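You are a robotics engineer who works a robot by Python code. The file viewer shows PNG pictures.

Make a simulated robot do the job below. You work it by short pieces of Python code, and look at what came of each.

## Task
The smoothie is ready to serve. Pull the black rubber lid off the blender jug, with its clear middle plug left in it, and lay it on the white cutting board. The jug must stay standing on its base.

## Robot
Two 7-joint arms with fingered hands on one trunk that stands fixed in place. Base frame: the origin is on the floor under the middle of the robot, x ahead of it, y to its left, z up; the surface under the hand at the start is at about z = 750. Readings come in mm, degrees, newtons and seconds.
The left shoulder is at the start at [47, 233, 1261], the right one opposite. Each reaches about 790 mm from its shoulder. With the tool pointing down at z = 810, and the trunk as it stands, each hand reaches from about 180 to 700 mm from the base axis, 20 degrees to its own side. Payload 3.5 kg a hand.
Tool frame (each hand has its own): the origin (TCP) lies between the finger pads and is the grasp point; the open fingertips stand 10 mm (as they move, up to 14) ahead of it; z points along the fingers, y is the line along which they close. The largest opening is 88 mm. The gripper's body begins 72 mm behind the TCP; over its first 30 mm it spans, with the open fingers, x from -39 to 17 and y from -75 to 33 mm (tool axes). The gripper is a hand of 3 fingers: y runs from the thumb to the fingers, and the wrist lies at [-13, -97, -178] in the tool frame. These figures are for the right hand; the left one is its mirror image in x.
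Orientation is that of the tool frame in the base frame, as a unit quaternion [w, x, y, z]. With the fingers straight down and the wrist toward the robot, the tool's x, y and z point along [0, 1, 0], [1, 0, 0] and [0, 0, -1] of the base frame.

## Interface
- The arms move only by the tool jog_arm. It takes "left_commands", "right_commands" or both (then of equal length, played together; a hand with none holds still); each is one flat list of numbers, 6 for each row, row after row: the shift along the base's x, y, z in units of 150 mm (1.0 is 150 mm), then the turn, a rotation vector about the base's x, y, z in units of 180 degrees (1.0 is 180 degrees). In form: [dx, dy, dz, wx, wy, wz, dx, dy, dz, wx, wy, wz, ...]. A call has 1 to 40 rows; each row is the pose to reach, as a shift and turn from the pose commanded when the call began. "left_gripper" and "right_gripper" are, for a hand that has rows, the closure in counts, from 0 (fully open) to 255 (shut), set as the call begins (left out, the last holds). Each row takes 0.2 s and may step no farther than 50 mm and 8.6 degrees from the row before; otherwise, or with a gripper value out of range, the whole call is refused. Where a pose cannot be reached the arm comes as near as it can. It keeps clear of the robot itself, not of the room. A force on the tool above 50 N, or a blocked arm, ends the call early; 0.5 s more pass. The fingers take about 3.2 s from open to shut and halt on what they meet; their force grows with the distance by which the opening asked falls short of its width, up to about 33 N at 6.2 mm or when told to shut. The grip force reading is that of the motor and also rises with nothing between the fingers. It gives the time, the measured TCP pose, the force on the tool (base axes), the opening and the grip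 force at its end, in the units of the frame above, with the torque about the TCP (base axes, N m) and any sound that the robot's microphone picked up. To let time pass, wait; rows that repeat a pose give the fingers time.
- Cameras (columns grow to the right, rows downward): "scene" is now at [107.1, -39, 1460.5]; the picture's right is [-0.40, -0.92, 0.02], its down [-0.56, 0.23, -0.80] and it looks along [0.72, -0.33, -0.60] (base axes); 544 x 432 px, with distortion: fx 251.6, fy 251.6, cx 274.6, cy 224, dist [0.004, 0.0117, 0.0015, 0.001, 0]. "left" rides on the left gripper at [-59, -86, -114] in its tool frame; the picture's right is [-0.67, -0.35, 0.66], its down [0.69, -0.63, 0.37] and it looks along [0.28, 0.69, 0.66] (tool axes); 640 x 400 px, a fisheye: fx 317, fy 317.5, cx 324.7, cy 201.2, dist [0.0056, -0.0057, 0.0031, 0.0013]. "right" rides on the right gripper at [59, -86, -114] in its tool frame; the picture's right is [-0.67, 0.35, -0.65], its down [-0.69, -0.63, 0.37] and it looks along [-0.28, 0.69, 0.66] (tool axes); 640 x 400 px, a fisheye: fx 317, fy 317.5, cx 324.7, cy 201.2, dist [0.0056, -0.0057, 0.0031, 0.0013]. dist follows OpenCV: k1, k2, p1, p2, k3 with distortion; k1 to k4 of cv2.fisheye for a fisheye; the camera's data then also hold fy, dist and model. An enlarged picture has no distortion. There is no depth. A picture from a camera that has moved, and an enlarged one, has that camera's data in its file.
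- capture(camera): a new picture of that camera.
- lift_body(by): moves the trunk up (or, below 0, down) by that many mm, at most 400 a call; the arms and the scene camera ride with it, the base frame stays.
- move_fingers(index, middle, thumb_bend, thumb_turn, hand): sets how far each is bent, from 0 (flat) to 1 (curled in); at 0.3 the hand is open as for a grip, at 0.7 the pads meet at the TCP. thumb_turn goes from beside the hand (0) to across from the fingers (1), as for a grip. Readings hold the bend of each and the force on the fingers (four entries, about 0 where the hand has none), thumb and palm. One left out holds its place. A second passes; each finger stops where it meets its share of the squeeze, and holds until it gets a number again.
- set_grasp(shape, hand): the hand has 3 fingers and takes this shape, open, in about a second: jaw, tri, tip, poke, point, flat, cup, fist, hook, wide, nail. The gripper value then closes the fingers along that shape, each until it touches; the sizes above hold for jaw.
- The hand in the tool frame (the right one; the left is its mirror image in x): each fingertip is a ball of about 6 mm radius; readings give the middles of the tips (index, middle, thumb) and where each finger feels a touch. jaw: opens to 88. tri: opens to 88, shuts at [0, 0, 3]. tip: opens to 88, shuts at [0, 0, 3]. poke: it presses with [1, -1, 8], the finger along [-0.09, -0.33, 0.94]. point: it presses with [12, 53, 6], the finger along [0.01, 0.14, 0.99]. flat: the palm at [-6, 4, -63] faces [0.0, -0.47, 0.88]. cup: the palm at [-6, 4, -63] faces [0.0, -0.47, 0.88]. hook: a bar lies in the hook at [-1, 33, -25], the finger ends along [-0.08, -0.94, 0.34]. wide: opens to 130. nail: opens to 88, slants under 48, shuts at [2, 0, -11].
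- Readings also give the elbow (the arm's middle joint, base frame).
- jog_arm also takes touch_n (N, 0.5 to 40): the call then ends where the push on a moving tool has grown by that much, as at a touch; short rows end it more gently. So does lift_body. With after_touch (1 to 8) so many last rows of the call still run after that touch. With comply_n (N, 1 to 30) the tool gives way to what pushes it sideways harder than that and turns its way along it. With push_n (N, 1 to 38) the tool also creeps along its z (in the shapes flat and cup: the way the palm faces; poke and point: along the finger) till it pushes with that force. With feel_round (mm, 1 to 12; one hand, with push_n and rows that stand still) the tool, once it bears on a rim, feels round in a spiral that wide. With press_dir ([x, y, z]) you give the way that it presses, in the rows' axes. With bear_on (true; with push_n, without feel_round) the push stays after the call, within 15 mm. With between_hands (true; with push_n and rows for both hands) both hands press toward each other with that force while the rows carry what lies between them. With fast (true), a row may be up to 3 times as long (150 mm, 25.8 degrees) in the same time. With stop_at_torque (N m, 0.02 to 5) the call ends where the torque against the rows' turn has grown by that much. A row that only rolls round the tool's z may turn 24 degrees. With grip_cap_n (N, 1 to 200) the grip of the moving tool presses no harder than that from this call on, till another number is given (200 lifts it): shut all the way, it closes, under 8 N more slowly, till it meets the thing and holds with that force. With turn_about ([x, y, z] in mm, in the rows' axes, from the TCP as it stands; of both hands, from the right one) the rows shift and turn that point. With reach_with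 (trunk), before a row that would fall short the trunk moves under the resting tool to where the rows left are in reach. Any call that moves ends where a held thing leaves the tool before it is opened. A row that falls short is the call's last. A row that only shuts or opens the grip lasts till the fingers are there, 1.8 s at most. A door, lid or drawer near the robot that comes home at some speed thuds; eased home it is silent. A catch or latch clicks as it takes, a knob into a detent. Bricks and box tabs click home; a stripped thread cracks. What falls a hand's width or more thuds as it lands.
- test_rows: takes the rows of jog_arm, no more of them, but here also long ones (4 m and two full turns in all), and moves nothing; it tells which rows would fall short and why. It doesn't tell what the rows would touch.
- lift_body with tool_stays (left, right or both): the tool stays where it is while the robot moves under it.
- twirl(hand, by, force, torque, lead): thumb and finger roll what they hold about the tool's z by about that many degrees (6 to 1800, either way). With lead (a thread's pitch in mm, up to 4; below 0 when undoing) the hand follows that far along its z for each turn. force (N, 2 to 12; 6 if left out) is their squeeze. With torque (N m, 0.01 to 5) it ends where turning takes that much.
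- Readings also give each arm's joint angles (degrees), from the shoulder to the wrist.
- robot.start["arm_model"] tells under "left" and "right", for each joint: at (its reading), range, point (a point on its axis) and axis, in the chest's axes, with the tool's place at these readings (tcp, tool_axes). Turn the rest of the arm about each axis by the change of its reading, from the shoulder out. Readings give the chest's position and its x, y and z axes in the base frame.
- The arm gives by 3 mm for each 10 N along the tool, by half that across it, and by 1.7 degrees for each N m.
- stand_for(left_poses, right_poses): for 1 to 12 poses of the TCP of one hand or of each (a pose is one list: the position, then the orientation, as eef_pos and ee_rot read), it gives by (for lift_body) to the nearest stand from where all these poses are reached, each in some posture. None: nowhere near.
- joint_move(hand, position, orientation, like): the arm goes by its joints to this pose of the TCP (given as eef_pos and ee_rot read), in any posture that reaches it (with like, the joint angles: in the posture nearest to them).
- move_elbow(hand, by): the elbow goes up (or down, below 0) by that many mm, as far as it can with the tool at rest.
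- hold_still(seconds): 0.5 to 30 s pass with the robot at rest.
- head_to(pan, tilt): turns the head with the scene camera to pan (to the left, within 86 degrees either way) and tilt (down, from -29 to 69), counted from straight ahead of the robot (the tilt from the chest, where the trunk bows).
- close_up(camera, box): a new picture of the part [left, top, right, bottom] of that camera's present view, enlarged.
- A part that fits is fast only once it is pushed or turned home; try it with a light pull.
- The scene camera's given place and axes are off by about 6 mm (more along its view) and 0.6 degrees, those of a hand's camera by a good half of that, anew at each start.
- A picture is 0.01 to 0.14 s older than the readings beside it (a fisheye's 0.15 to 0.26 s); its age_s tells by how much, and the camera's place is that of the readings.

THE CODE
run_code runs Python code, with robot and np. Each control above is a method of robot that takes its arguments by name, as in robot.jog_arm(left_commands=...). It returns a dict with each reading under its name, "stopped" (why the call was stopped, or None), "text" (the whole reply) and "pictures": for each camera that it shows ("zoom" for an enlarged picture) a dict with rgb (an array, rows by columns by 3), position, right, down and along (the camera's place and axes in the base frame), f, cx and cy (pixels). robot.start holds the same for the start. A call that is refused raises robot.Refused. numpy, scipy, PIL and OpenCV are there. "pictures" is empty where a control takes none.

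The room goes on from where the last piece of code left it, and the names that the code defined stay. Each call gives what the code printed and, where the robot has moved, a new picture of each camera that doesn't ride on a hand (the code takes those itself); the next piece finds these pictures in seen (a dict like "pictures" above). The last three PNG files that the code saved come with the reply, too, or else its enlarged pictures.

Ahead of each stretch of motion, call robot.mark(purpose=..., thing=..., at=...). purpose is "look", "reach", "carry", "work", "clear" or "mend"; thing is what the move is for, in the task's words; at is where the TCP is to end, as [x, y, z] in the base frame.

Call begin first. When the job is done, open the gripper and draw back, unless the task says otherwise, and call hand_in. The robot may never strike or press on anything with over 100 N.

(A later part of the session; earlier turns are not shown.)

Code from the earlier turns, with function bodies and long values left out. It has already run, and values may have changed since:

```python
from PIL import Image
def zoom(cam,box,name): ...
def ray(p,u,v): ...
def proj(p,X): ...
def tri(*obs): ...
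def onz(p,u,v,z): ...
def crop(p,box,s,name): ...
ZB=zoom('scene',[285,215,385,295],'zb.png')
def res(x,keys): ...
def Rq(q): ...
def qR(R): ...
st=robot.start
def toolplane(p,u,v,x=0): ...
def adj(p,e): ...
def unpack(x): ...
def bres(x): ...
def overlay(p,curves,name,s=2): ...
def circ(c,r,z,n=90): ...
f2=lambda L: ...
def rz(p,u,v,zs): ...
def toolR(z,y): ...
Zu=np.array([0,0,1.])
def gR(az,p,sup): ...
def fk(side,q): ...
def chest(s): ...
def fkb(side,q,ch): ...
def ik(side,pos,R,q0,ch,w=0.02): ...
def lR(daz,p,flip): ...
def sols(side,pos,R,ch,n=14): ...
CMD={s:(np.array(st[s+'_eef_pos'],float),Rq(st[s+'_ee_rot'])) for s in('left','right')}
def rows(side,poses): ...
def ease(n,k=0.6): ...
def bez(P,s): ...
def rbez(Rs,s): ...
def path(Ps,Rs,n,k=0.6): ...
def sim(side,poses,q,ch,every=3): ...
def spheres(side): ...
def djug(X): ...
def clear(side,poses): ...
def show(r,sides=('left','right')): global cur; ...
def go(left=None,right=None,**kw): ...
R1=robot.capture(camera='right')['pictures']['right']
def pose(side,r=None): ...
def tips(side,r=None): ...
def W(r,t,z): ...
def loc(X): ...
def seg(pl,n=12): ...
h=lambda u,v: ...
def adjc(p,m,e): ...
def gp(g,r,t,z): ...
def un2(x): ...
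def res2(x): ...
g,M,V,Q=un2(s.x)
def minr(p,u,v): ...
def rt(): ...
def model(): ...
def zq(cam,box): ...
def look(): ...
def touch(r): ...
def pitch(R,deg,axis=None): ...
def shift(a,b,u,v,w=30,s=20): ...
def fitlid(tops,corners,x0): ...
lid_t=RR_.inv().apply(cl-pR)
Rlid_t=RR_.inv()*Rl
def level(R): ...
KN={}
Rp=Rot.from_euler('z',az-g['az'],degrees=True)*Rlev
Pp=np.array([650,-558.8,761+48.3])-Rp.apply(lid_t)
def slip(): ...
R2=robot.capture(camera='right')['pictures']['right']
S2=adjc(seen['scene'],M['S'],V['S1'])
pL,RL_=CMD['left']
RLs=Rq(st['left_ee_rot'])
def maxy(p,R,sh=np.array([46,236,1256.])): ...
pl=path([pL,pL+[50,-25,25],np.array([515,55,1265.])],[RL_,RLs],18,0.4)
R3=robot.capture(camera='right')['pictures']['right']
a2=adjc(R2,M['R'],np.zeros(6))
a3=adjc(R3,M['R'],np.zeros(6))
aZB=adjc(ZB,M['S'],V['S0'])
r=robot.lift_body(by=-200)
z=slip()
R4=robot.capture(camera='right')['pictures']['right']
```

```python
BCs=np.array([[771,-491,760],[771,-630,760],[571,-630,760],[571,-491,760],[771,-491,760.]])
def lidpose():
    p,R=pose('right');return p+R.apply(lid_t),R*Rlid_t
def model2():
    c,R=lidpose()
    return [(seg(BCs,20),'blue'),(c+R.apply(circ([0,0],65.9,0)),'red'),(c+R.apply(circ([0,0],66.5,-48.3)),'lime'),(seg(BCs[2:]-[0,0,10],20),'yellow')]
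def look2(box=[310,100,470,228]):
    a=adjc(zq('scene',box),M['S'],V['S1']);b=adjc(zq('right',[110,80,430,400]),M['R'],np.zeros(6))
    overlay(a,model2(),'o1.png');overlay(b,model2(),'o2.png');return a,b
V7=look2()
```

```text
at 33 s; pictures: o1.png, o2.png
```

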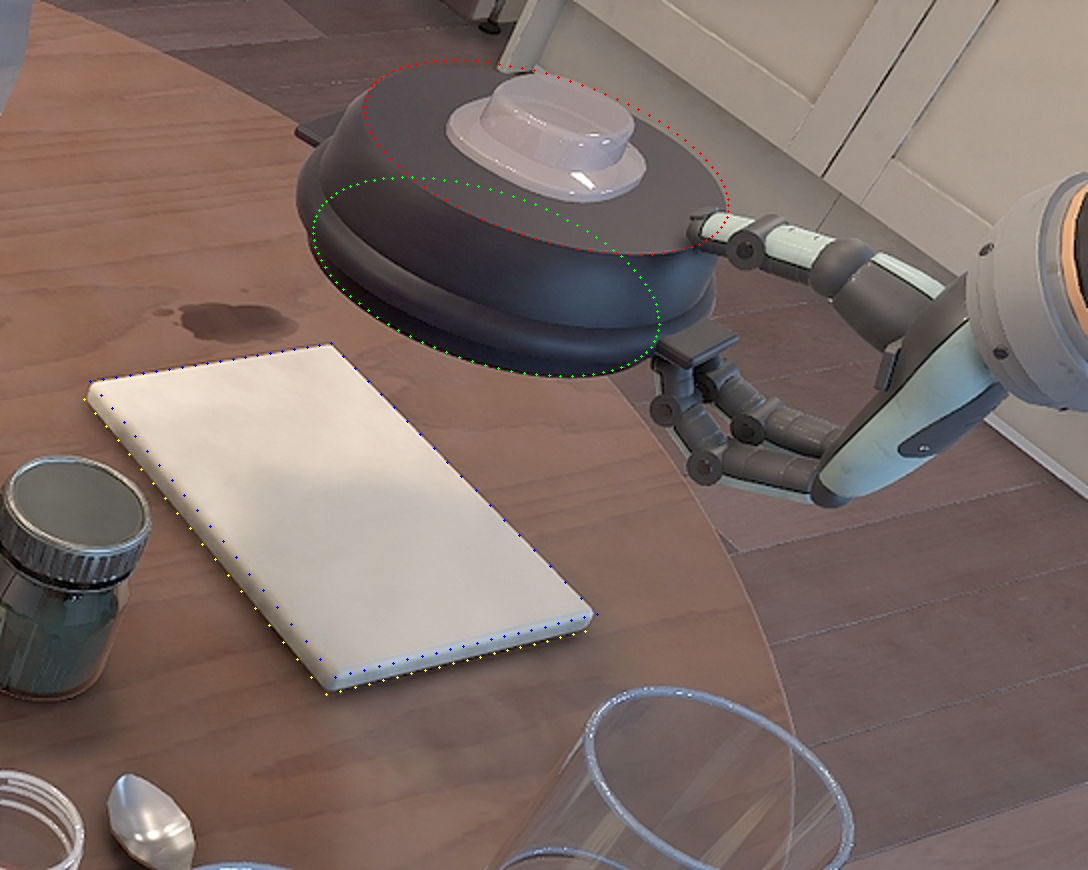

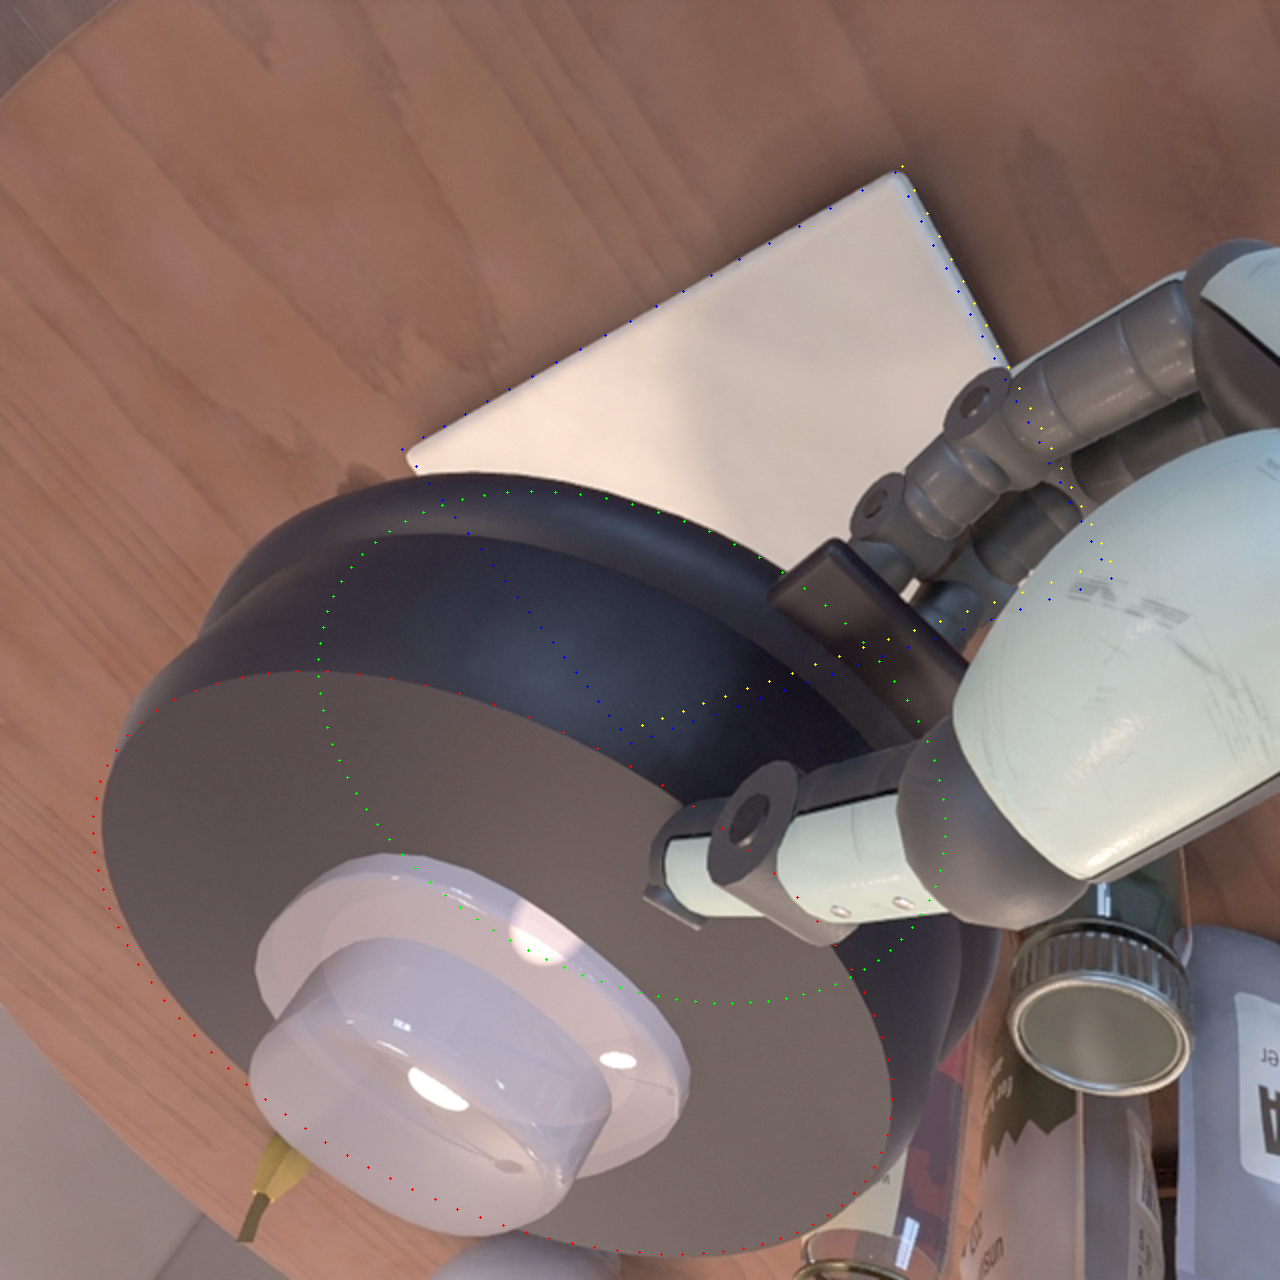

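```python
Ul=(Rp*Rlid_t).apply([1,0,0]);Tl=np.cross(Zu,Ul)
Rs=pitch(Rp,-2.8,Tl)
far=np.array([-66.5,0,-48.3])
Ps=np.array([650,-560.5,760])-66.5*Ul-Rs.apply(lid_t+Rlid_t.apply(far))
print(Ps,{k:(Ps+Rs.apply(v)).round(1) for k,v in KN.items()})
robot.mark(purpose='carry',thing='black rubber lid',at=[float(v) for v in Ps])
p0,R0c=CMD['right']
r=go(right=path([p0,Ps+[0,0,60],Ps+[0,0,12]],[R0c,Rs,Rs],10,0.8));print(r['right_elbow'])
if not r['stopped']:
    e=pose('right')[0]-CMD['right'][0];Pc=Ps-e
    r=go(right=path([CMD['right'][0],Pc],[Rs,Rs],5,0.5),touch_n=3)
V8=look2([300,110,450,230])
```

```text
[ 573.94267238 -581.42884548  780.92389542] {'pip': array([ 538. , -576.7,  759. ]), 'dip': array([ 560.8, -570.6,  767.1]), 'mcp': array([ 509.9, -599.5,  770.8])}
right err [ 0.2 -1.8 -3.7] [-0.1 -0.  -0.1]
t 35.7 stopped None
  left eef_pos=[514.5, 54.9, 1066.0] wrist_force=[0.2, 0.1, 0.2] ft_torque=[-0.01, 0.02, 0.01] width=39.5 grip_force=0.1 bend=[0.52, 0.52, 0.51, 1.0] finger forces=[0.1, 0.1, 0.0, 0.0, 0.0, 0.0] fingertips=[[-5.2, 26.5, 3.2], [9.0, 24.4, 3.3], [-0.7, -26.9, 1.7]] joint angles=[141.3, 59.0, -85.5, 108.7, 122.3, -100.4, 111.4]
  right eef_pos=[574.1, -583.2, 789.2] wrist_force=[-0.2, 0.4, -1.3] ft_torque=[-0.06, 0.13, 0.01] width=25.9 grip_force=28.4 bend=[0.73, 0.73, 0.48, 0.96] finger forces=[24.1, 10.4, 0.1, 0.0, 21.9, 0.0] fingertips=[[6.1, 1.5, -0.9], [-8.1, 1.9, -2.8], [5.5, -39.9, 2.2]] joint angles=[62.5, 102.6, -75.4, 83.8, 128.5, -33.5, 160.4]
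  > right_touch: [[5.9, -0.9, 0.7], [-5.8, -2.5, 0.6], [5.3, -36.7, 3.5]]
  > right joints allow a turn about the tool's z of: [40.0, -10.0]
  > stops so far: 1
[186.1, -525.8, 1077.0]
right err [ 2.2 -0.9 -3.1] [-0.  -0.4 -0.1]
t 37.7 stopped None
  left eef_pos=[514.4, 55.0, 1065.8] wrist_force=[-0.9, -0.9, -1.0] ft_torque=[0.04, -0.03, -0.01] width=39.5 grip_force=0.0 bend=[0.52, 0.52, 0.51, 1.0] finger forces=[0.0, 0.0, 0.0, 0.0, 0.1, 0.0] fingertips=[[-5.2, 26.5, 3.2], [9.0, 24.4, 3.3], [-0.7, -26.9, 1.7]] joint angles=[141.3, 58.9, -85.5, 108.6, 122.2, -100.3, 111.4]
  right eef_pos=[576.0, -580.6, 781.5] wrist_force=[0.2, 0.2, -1.1] ft_torque=[0.0, -0.08, -0.01] width=26.5 grip_force=28.9 bend=[0.73, 0.73, 0.48, 0.96] finger forces=[23.2, 10.3, 0.1, 0.0, 24.0, 0.0] fingertips=[[6.1, 1.5, -0.9], [-8.1, 1.9, -2.8], [5.5, -39.9, 2.2]] joint angles=[61.7, 101.7, -75.6, 83.5, 128.2, -31.8, 159.7]
  > right_touch: [[6.3, -1.2, 0.5], [-5.8, -1.9, 1.5], [5.0, -37.2, 4.1]]
  > right joints allow a turn about the tool's z of: [40.0, -10.0]
  > stops so far: 1
at 38 s; pictures: scene, o1.png, o2.png
```

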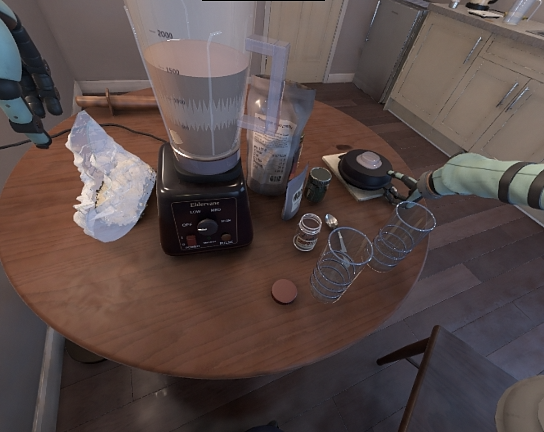

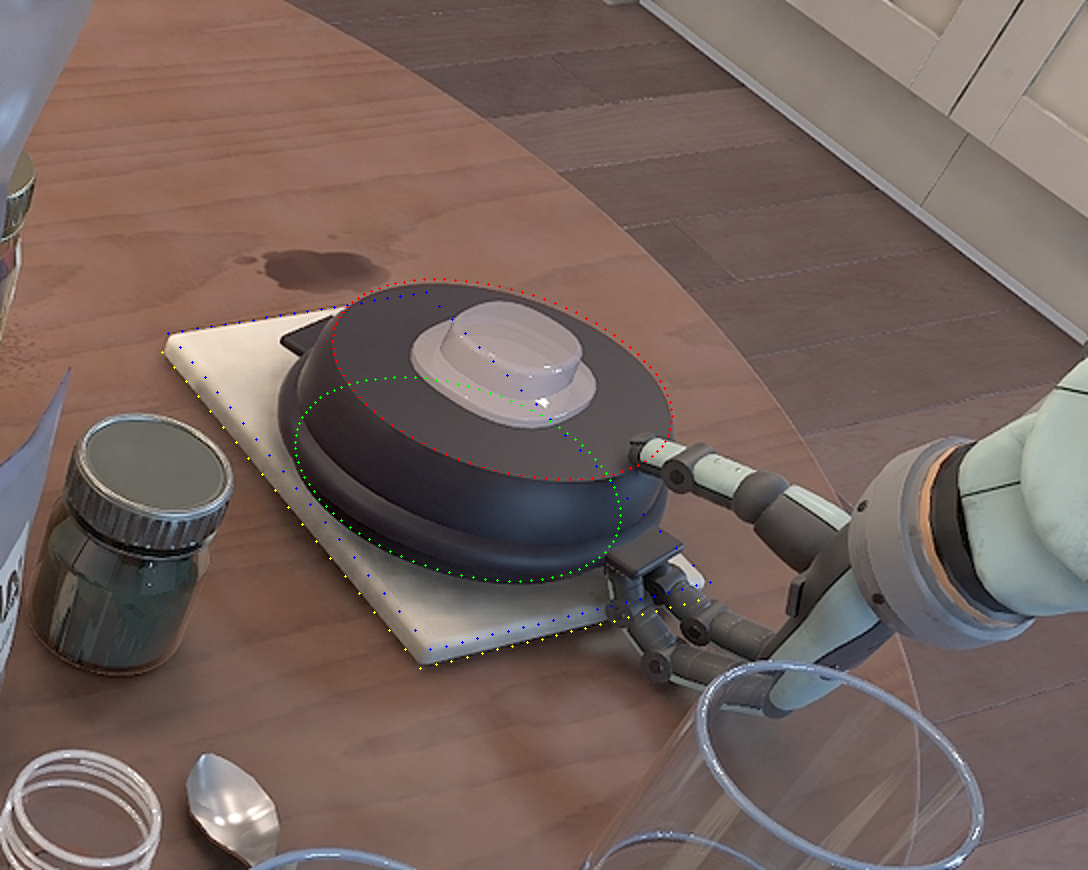

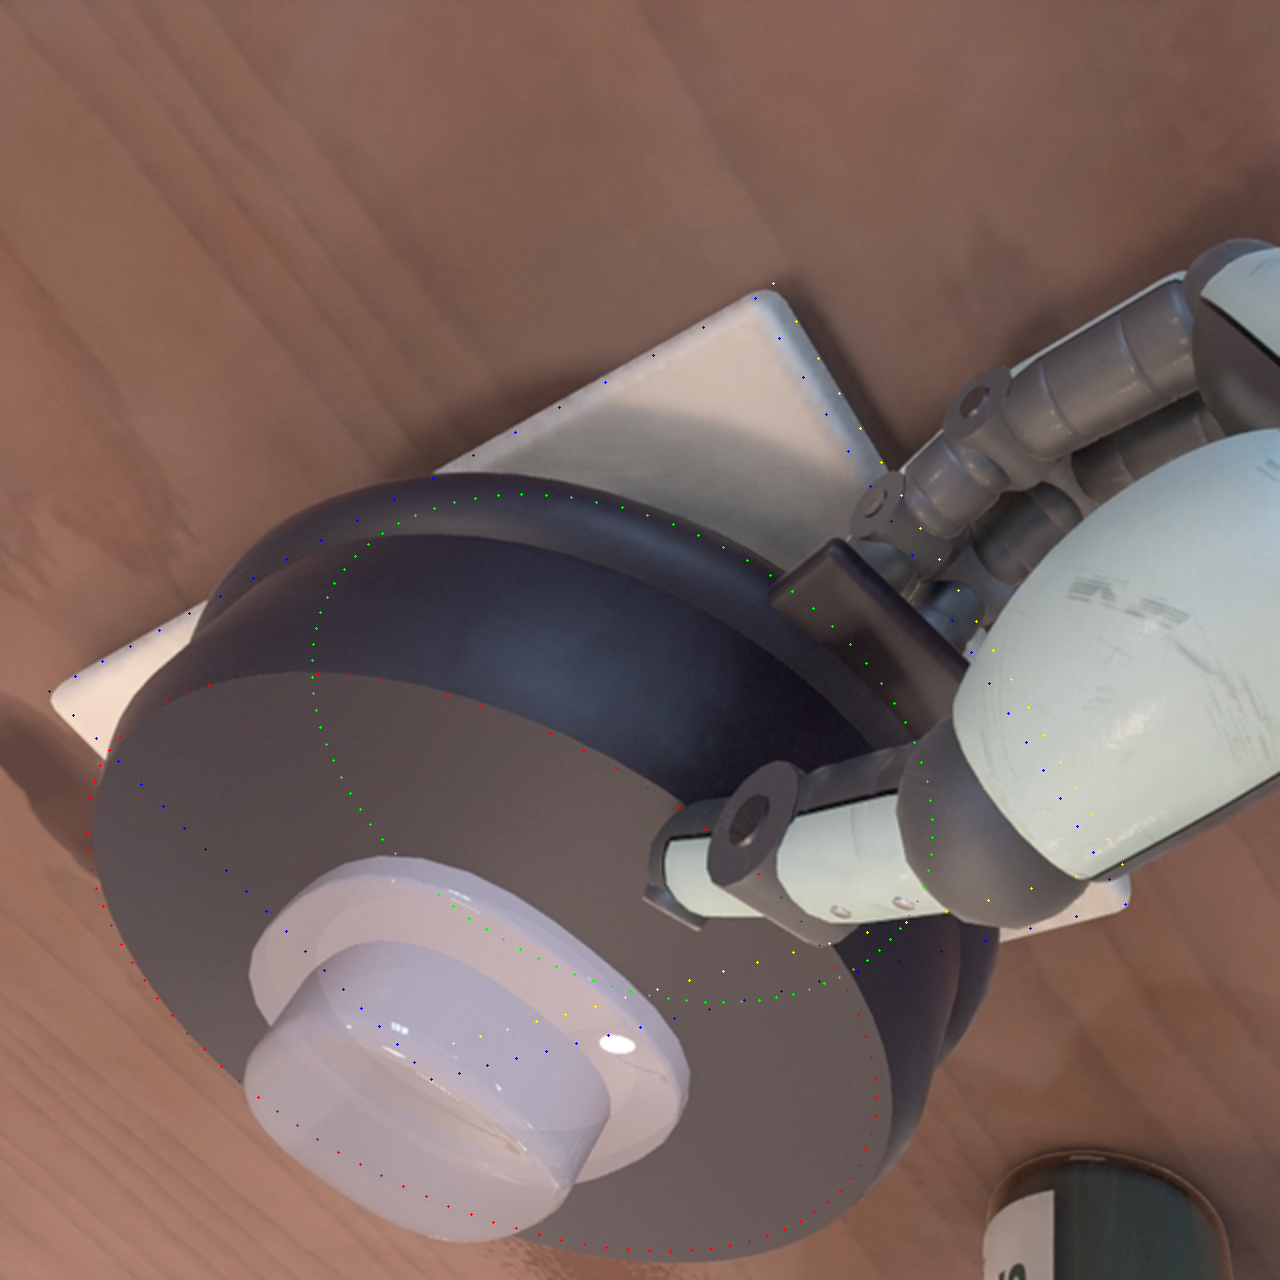

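```python
Pout=CMD['right'][0]+Ul*45+[0,-5,150]
robot.mark(purpose='clear',thing='black rubber lid',at=[float(v) for v in Pout])
r=robot.move_fingers(index=0.63,middle=0.63,thumb_bend=0.27,hand='right');show(r,['right'])
print(tips('right').round(1))
V9=look2([300,110,450,230])
```

```text
t 39.0 stopped None
  right eef_pos=[573.6, -580.2, 785.1] wrist_force=[0.3, -3.0, 12.0] ft_torque=[-0.13, 0.49, 0.11] width=58.2 grip_force=7.0 bend=[0.65, 0.62, 0.05, 1.0] finger forces=[0.8, 12.7, 0.0, 0.1, 0.0, 0.0] fingertips=[[8.2, 11.6, 3.9], [-8.5, 16.5, 1.8], [-2.3, -60.5, -3.7]] joint angles=[62.4, 101.5, -75.5, 82.8, 128.3, -34.2, 160.8]
  > left_mean force: [-0.06, 0.09, -0.16]
  > right_mean force: [0.92, -0.05, 8.17]
  > right_touch: [[9.6, 7.3, 0.6], [-8.5, 45.6, -24.8], -]
  > stops so far: 1
[[ 574.9 -589.4  773.6]
 [ 567.9 -574.2  768.4]
 [ 590.2 -569.2  842.4]]
at 39 s; pictures: scene, o1.png, o2.png
```

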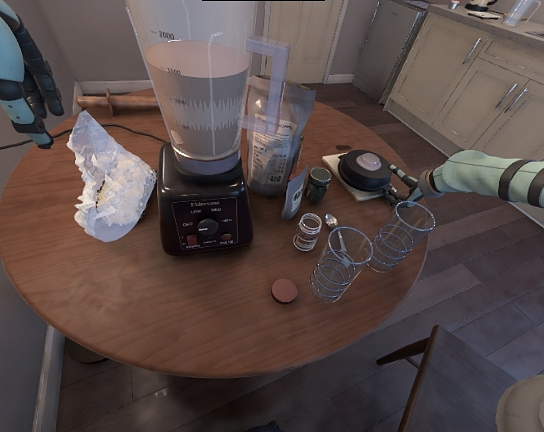

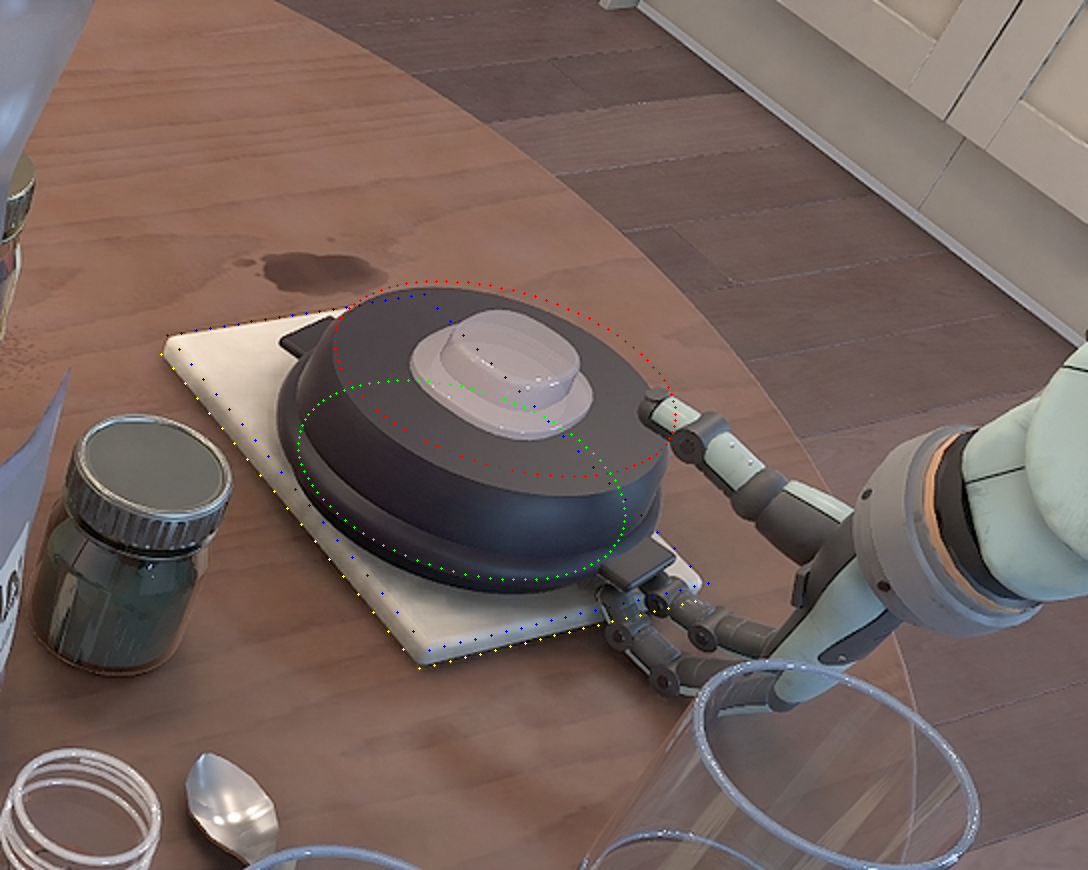

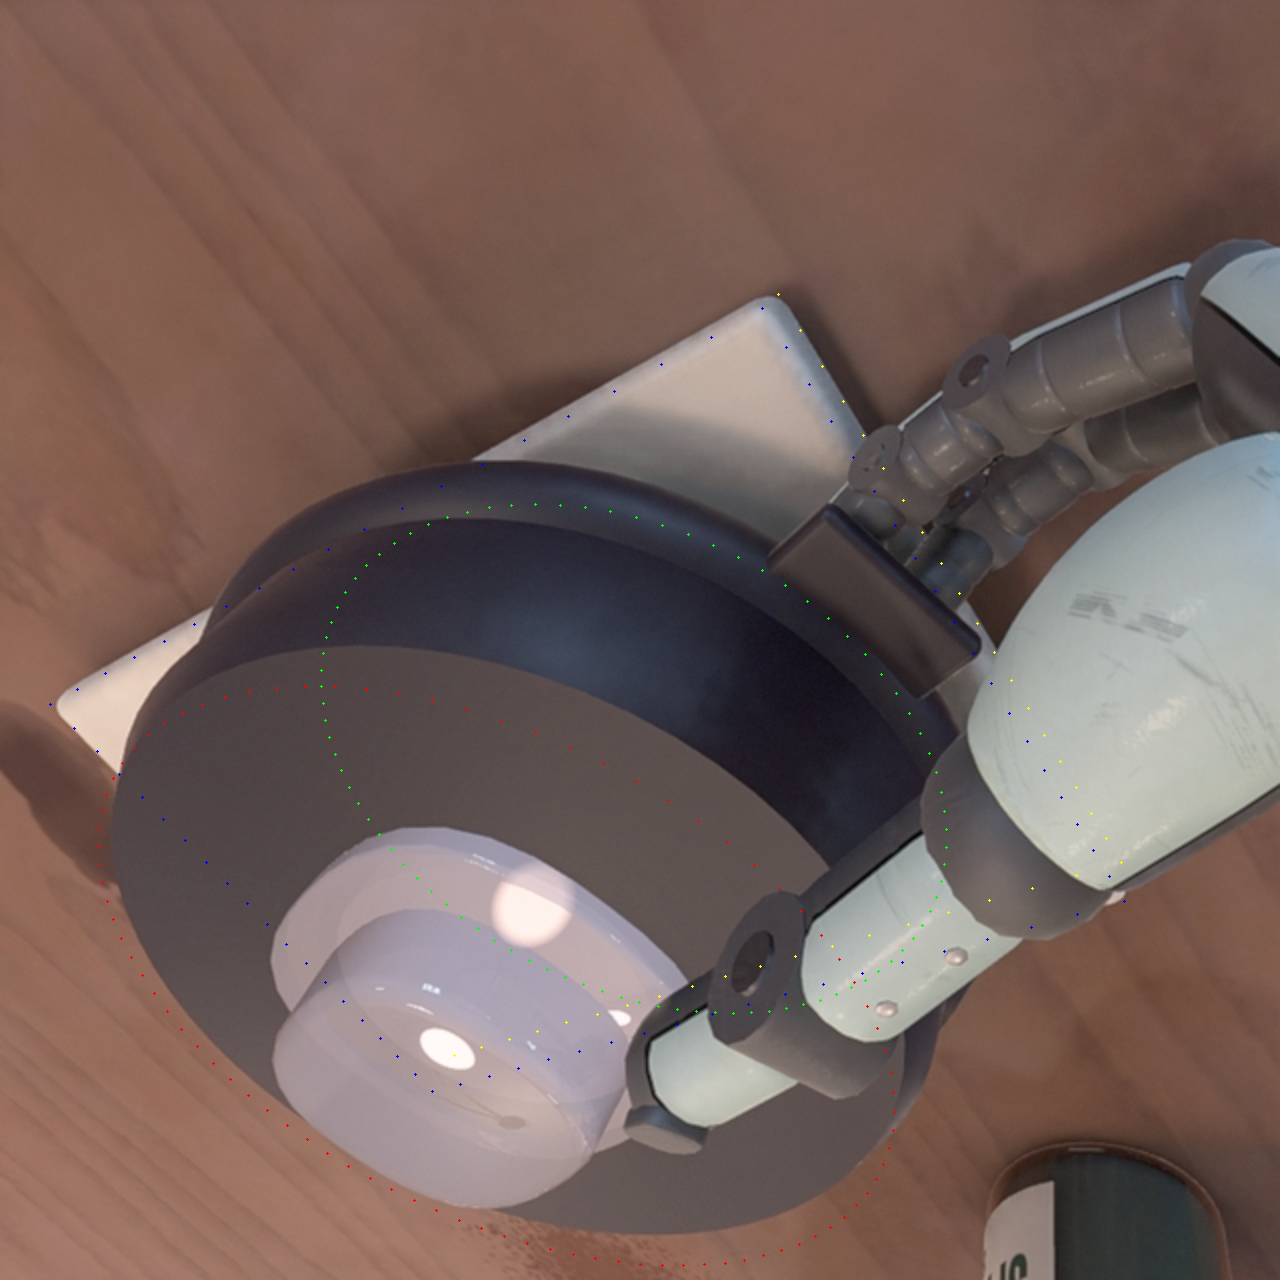

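```python
p0,R0c=CMD['right']
ps=[(p0+Ul*u+Zu*z_,pitch(R0c,-a_,Tl)) for u,z_,a_ in[(0,0,3),(0,0,6.5),(1,0,9),(5,0,11),(11,0,12),(19,1,12),(27,5,12),(33,13,12),(36,24,12),(38,38,12)]]
up=path([ps[-1][0],Pout],[ps[-1][1]]*2,8,0.5)
t=robot.test_rows(right_commands=rows('right',ps+up))['text'];print(t)
if t.startswith('every'):
    r=go(right=ps)
    if not r['stopped']:
        r=go(right=up,left=[CMD['left']]*len(up),right_gripper=0,left_gripper=0);print(r['left_elbow'],r['right_elbow'])
def model2():
    c=np.array([652,-560.5])
    return [(seg(BCs,20),'blue'),(circ(c,65.9,808.3),'red'),(circ(c,66.5,760),'lime')]
V10=look2([300,110,450,230])
J=adjc(zq('scene',[90,0,330,270]),M['S'],V['S1']);overlay(J,model()[2:4],'o3.png')
```

```text
right hand would fall short: row 14, 15, 16, 17, 18 (row 14: joint 3, 7 at its end (1 is at the shoulder); short by 18.0 mm and 0.0 degrees; another posture of the arm reaches the last pose; with reach_with the robot looks for a place from which the rows are in reach)
right fingertips at the last pose, as now bent (base frame): [[529.0, -605.0, 919.0], [524.0, -591.0, 916.0], [559.0, -583.0, 982.0]]
at 39 s; pictures: scene, o1.png, o2.png, o3.png
```

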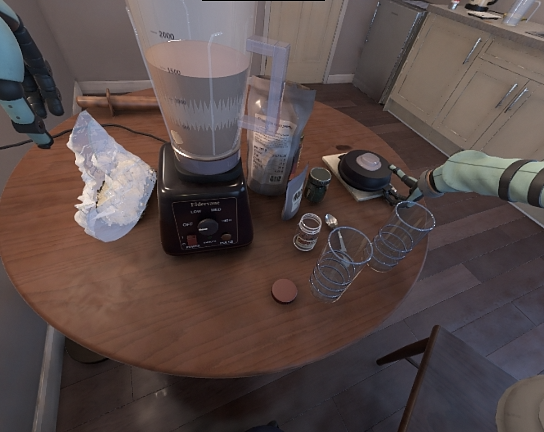

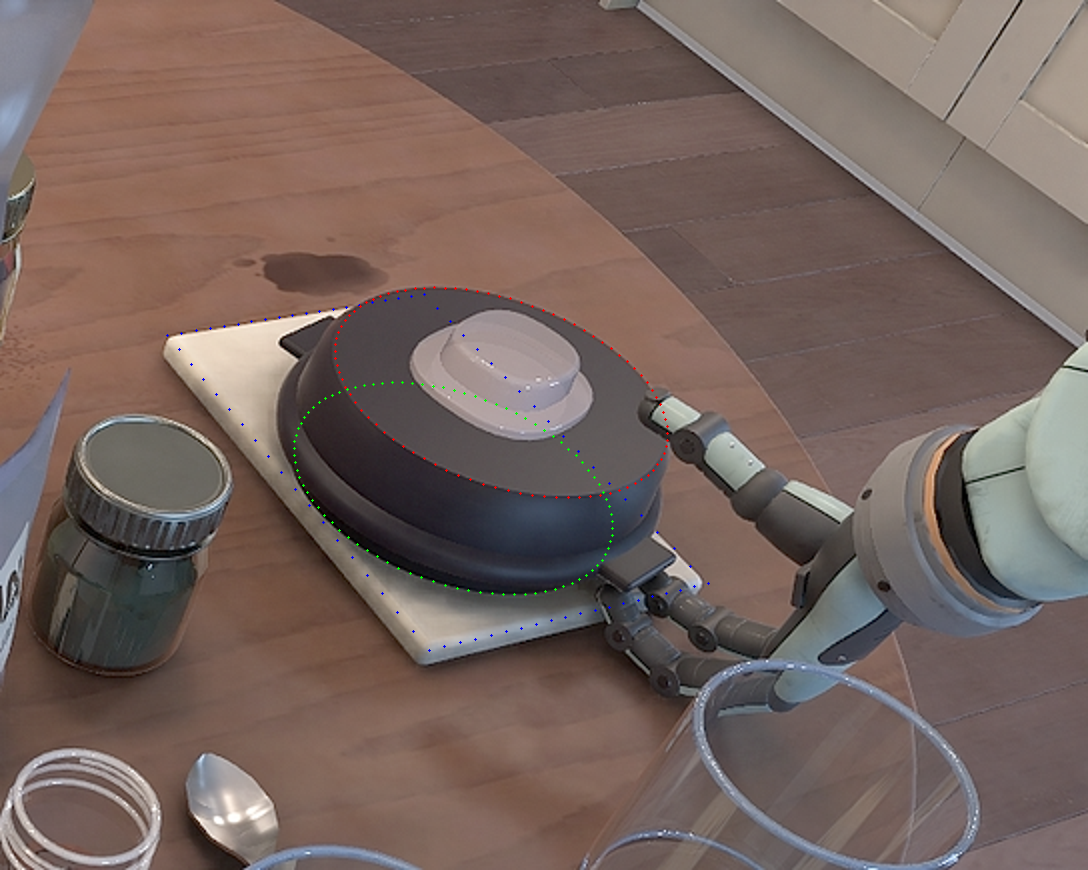

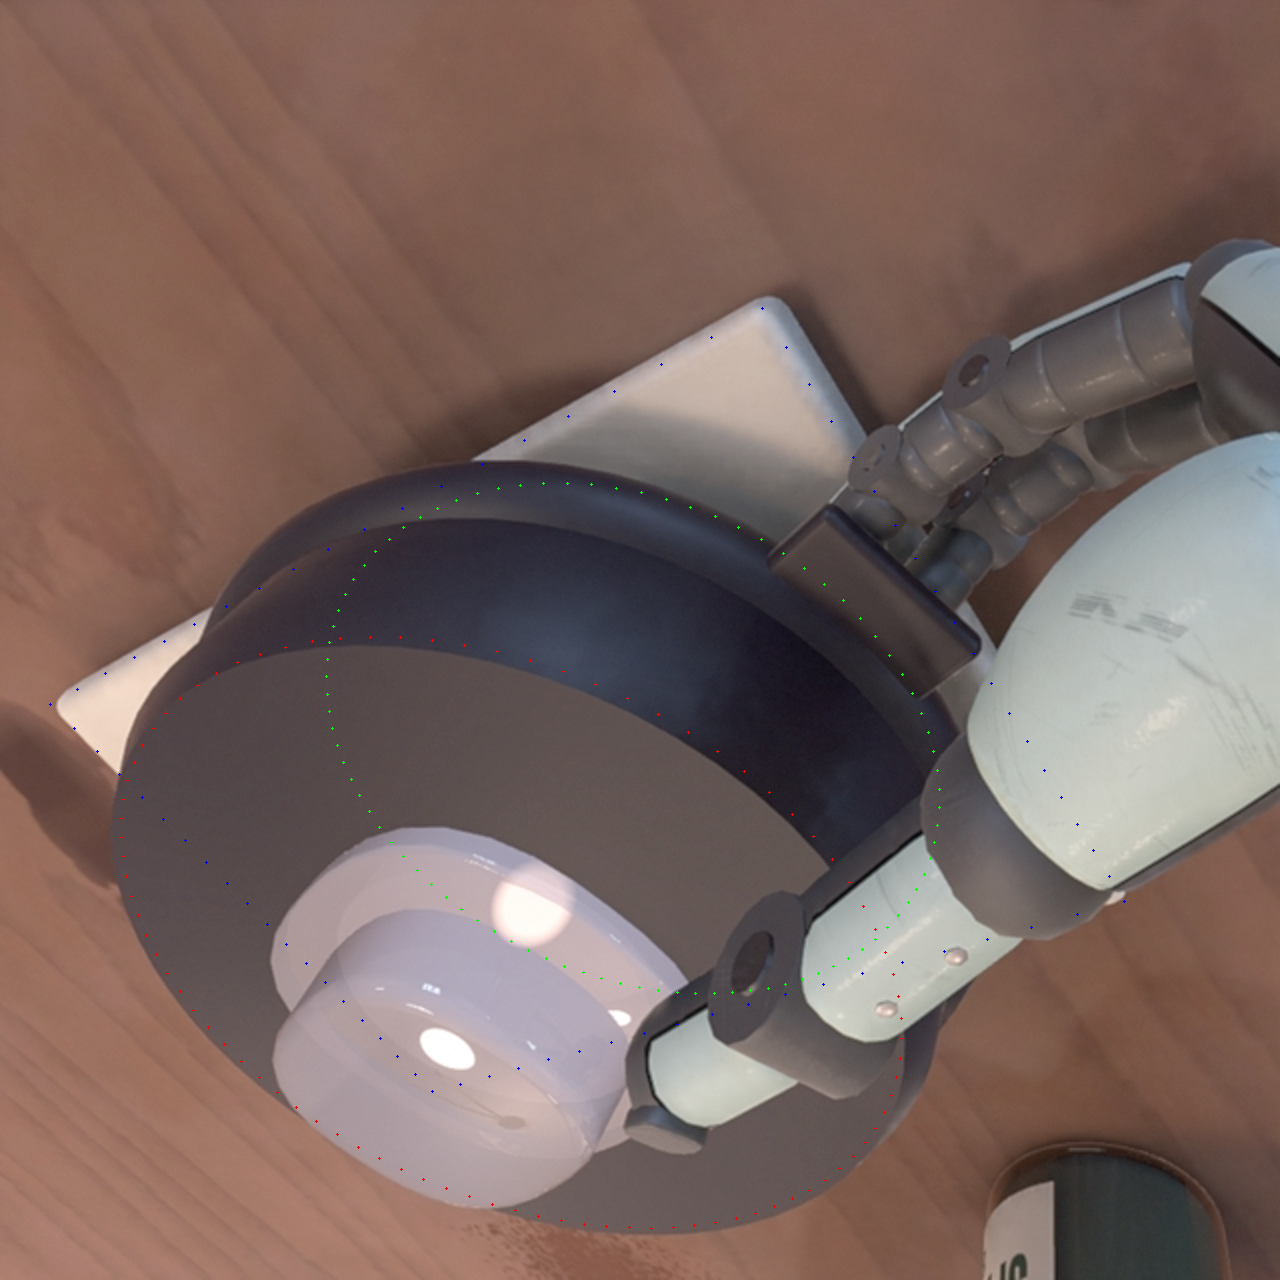

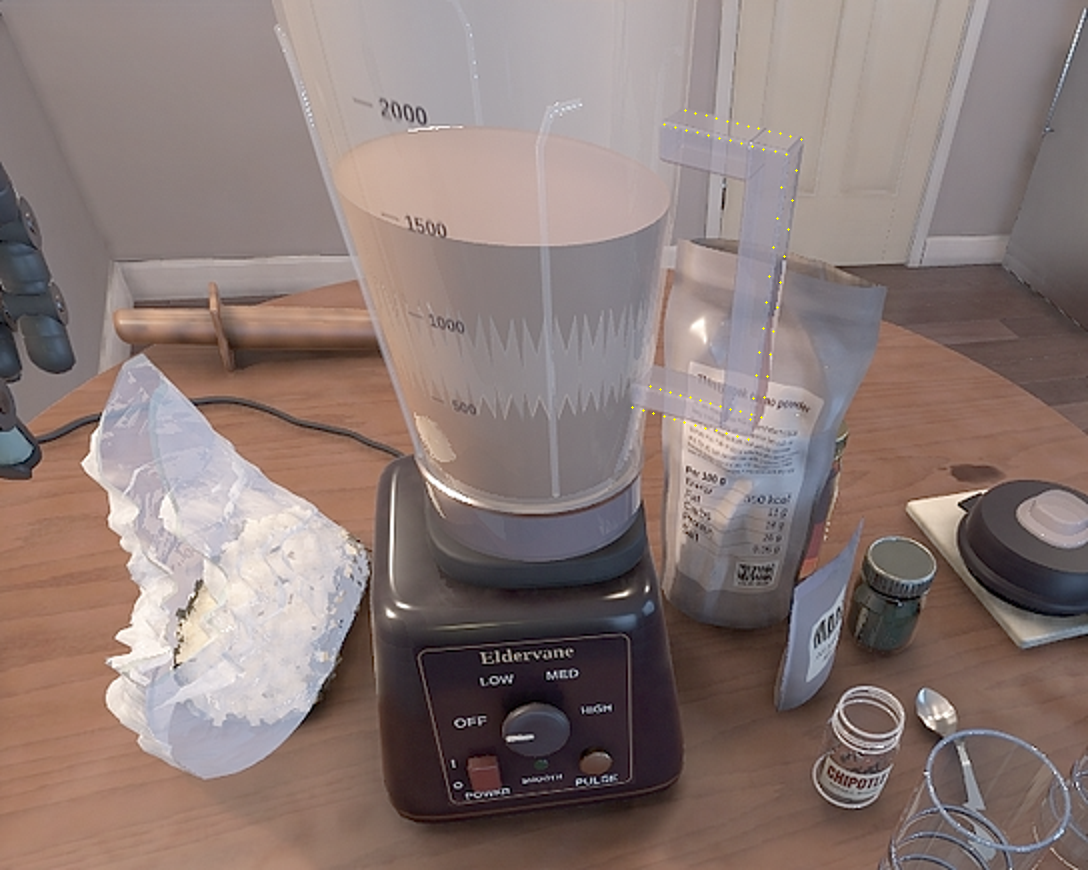

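```python
Rend=rbez([ps[-1][1],Rq(st['right_ee_rot'])],0.3)
Pout=p0+Ul*45+[0,-15,165]
up=path([ps[-1][0],Pout],[ps[-1][1],Rend],9,0.4)
t=robot.test_rows(right_commands=rows('right',ps+up))['text'];print(t)
def dglass(X): return np.hypot(max(np.hypot(X[0]-393,X[1]+423)-40,0),max(X[2]-915,0))
print([round(min(dglass(p+R.apply(s_))-rr for s_,rr in spheres('right'))) for p,R in ps+up])
if t.startswith('every'):
    robot.mark(purpose='clear',thing='black rubber lid',at=[float(v) for v in Pout])
    r=go(right=ps)
    if not r['stopped']:
        r=go(right=up,left=[CMD['left']]*len(up),right_gripper=0,left_gripper=0);print(r['left_elbow'],r['right_elbow'])
V10=look2([300,110,450,230])
Image.fromarray(robot.capture(camera='left')['pictures']['left']['rgb']).save('l3.png')
```

```text
every row is in reach
right fingertips at the last pose, as now bent (base frame): [[538.0, -618.0, 938.0], [525.0, -613.0, 932.0], [534.0, -560.0, 984.0]]
[79, 82, 84, 85, 85, 85, 85, 84, 85, 87, 92, 98, 107, 117, 129, 142, 154, 165, 167]
right err [ 1.4 -0.  -3.5] [-0.1  0.1  0.1]
t 41.7 stopped None
  left eef_pos=[513.4, 54.0, 1067.1] wrist_force=[0.0, 0.1, 0.2] ft_torque=[0.03, 0.0, 0.01] width=39.5 grip_force=0.0 bend=[0.52, 0.52, 0.51, 1.0] finger forces=[0.0, 0.0, 0.1, 0.1, 0.0, 0.0] fingertips=[[-5.2, 26.5, 3.2], [9.0, 24.4, 3.3], [-0.7, -26.9, 1.7]] joint angles=[141.0, 58.8, -85.5, 108.6, 122.0, -100.2, 111.4]
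  right eef_pos=[538.3, -588.7, 819.1] wrist_force=[-0.2, 0.1, 1.0] ft_torque=[0.03, 0.0, 0.01] width=51.2 grip_force=0.2 bend=[0.63, 0.63, 0.35, 0.99] finger forces=[0.0, 0.1, 0.0, 0.0, 0.0, 0.0] fingertips=[[4.9, 13.7, 3.9], [-8.7, 13.2, 3.7], [-2.9, -51.6, -0.6]] joint angles=[72.7, 107.8, -79.9, 87.0, 126.1, -53.9, 172.7]
  > right joints allow a turn about the tool's z of: [30.0, 0.0]
  > stops so far: 1
left err [-0.5  0.1 -2.3] [0.  0.2 0. ]
right err [ 0.4 -0.6 -3.1] [-0.   0.1 -0. ]
t 43.9 stopped None
  left eef_pos=[513.3, 54.1, 1067.0] wrist_force=[0.1, -1.3, 0.9] ft_torque=[-0.02, 0.02, -0.02] width=81.3 grip_force=0.1 bend=[0.31, 0.31, 0.34, 0.98] finger forces=[0.0, 0.1, 0.1, 0.0, 0.1, 0.0] fingertips=[[-4.6, 48.6, 1.5], [8.8, 49.2, 3.6], [0.1, -49.9, 1.2]] joint angles=[141.0, 58.9, -85.5, 108.7, 122.0, -100.2, 111.4]
  right eef_pos=[530.5, -605.9, 946.5] wrist_force=[-0.8, -0.2, -1.4] ft_torque=[0.0, -0.02, -0.02] width=79.7 grip_force=0.1 bend=[0.31, 0.3, 0.35, 0.97] finger forces=[0.0, 0.1, 0.0, 0.0, 0.0, 0.0] fingertips=[[5.5, 47.9, 2.0], [-9.0, 50.6, 2.8], [-0.2, -51.2, 1.4]] joint angles=[79.5, 113.7, -69.3, 81.1, 128.9, -73.1, 127.1]
  > left joints allow a turn about the tool's z of: [110.0, -60.0]
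  > right joints allow a turn about the tool's z of: [50.0, -50.0]
  > stops so far: 1
[333.6, 344.1, 1228.5] [148.3, -521.1, 1123.4]
at 46 s; pictures: scene, o1.png, o2.png, l3.png
```

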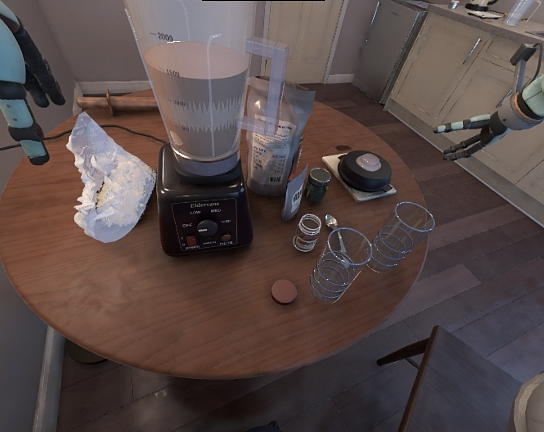

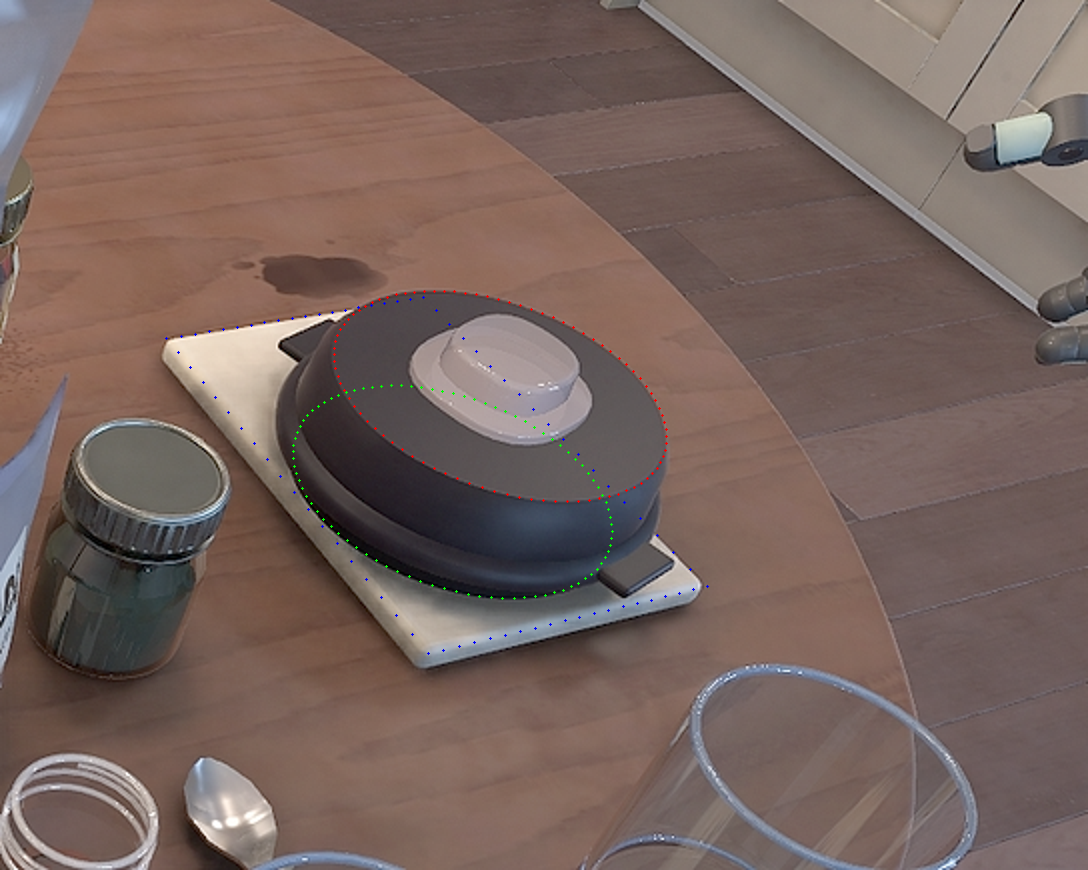

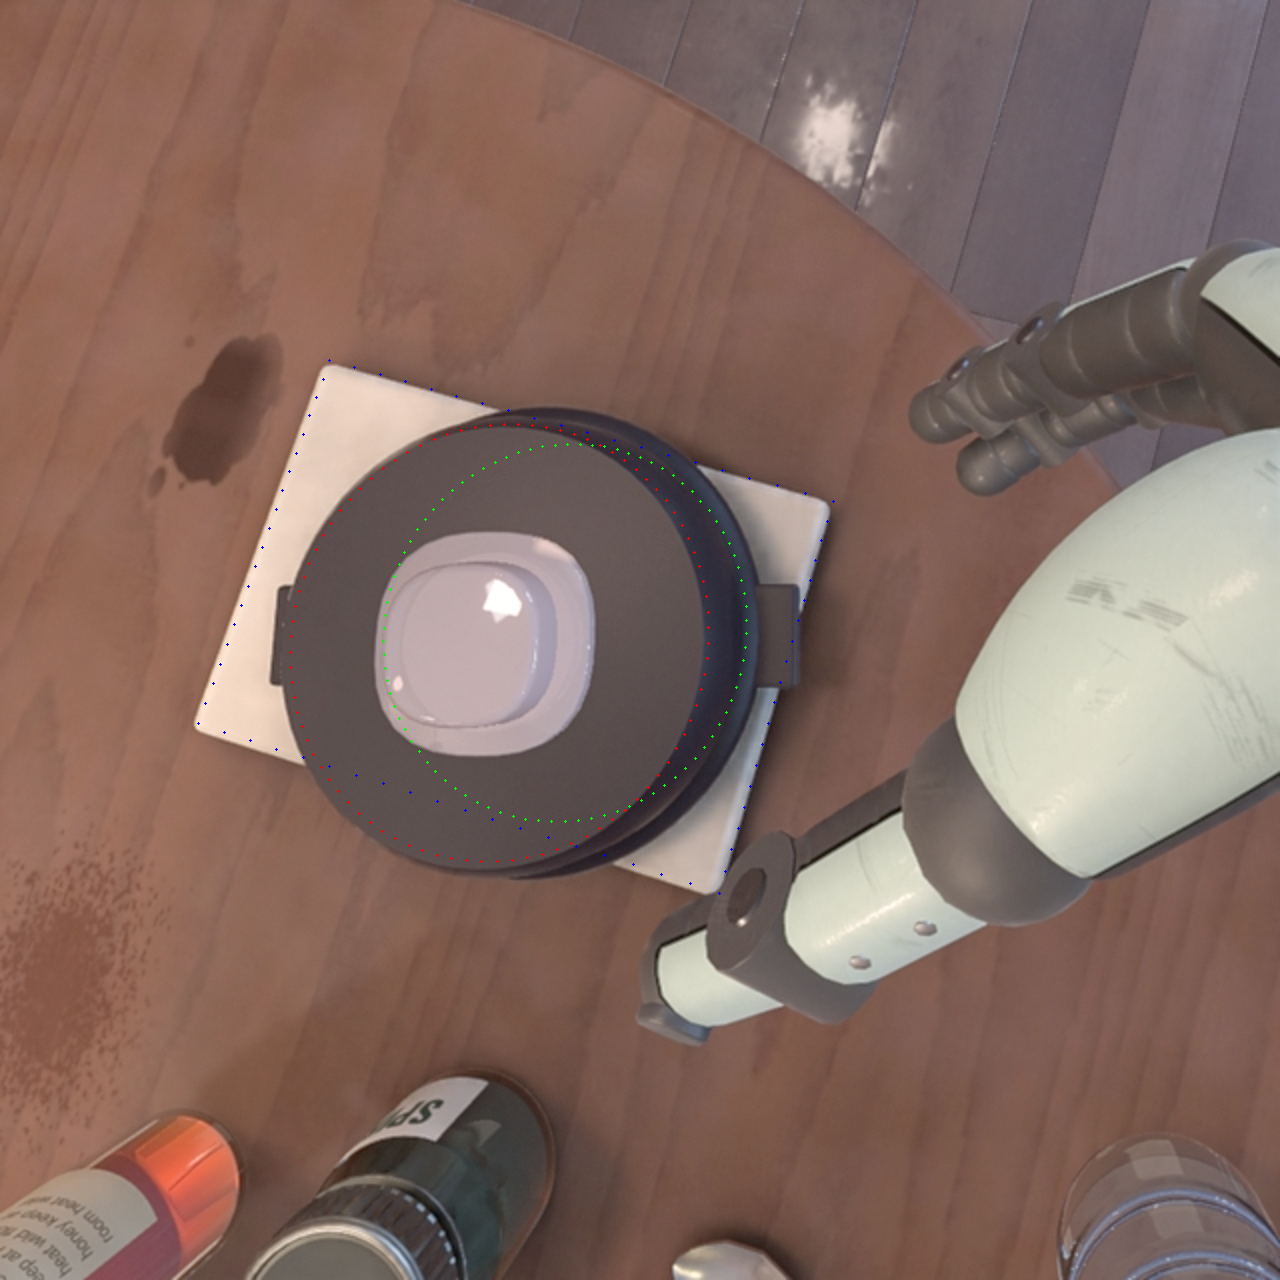

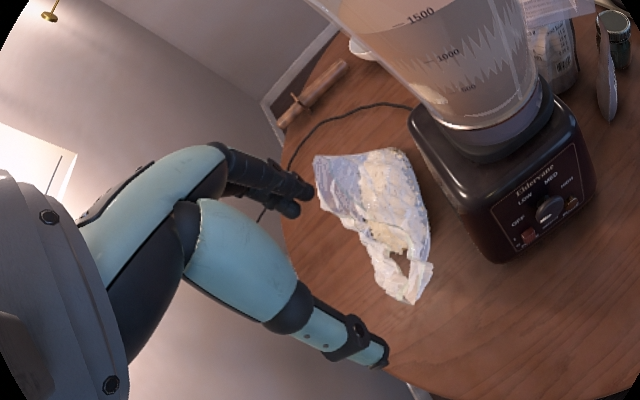

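Request:
hand_in()

```text
Handed in.
```

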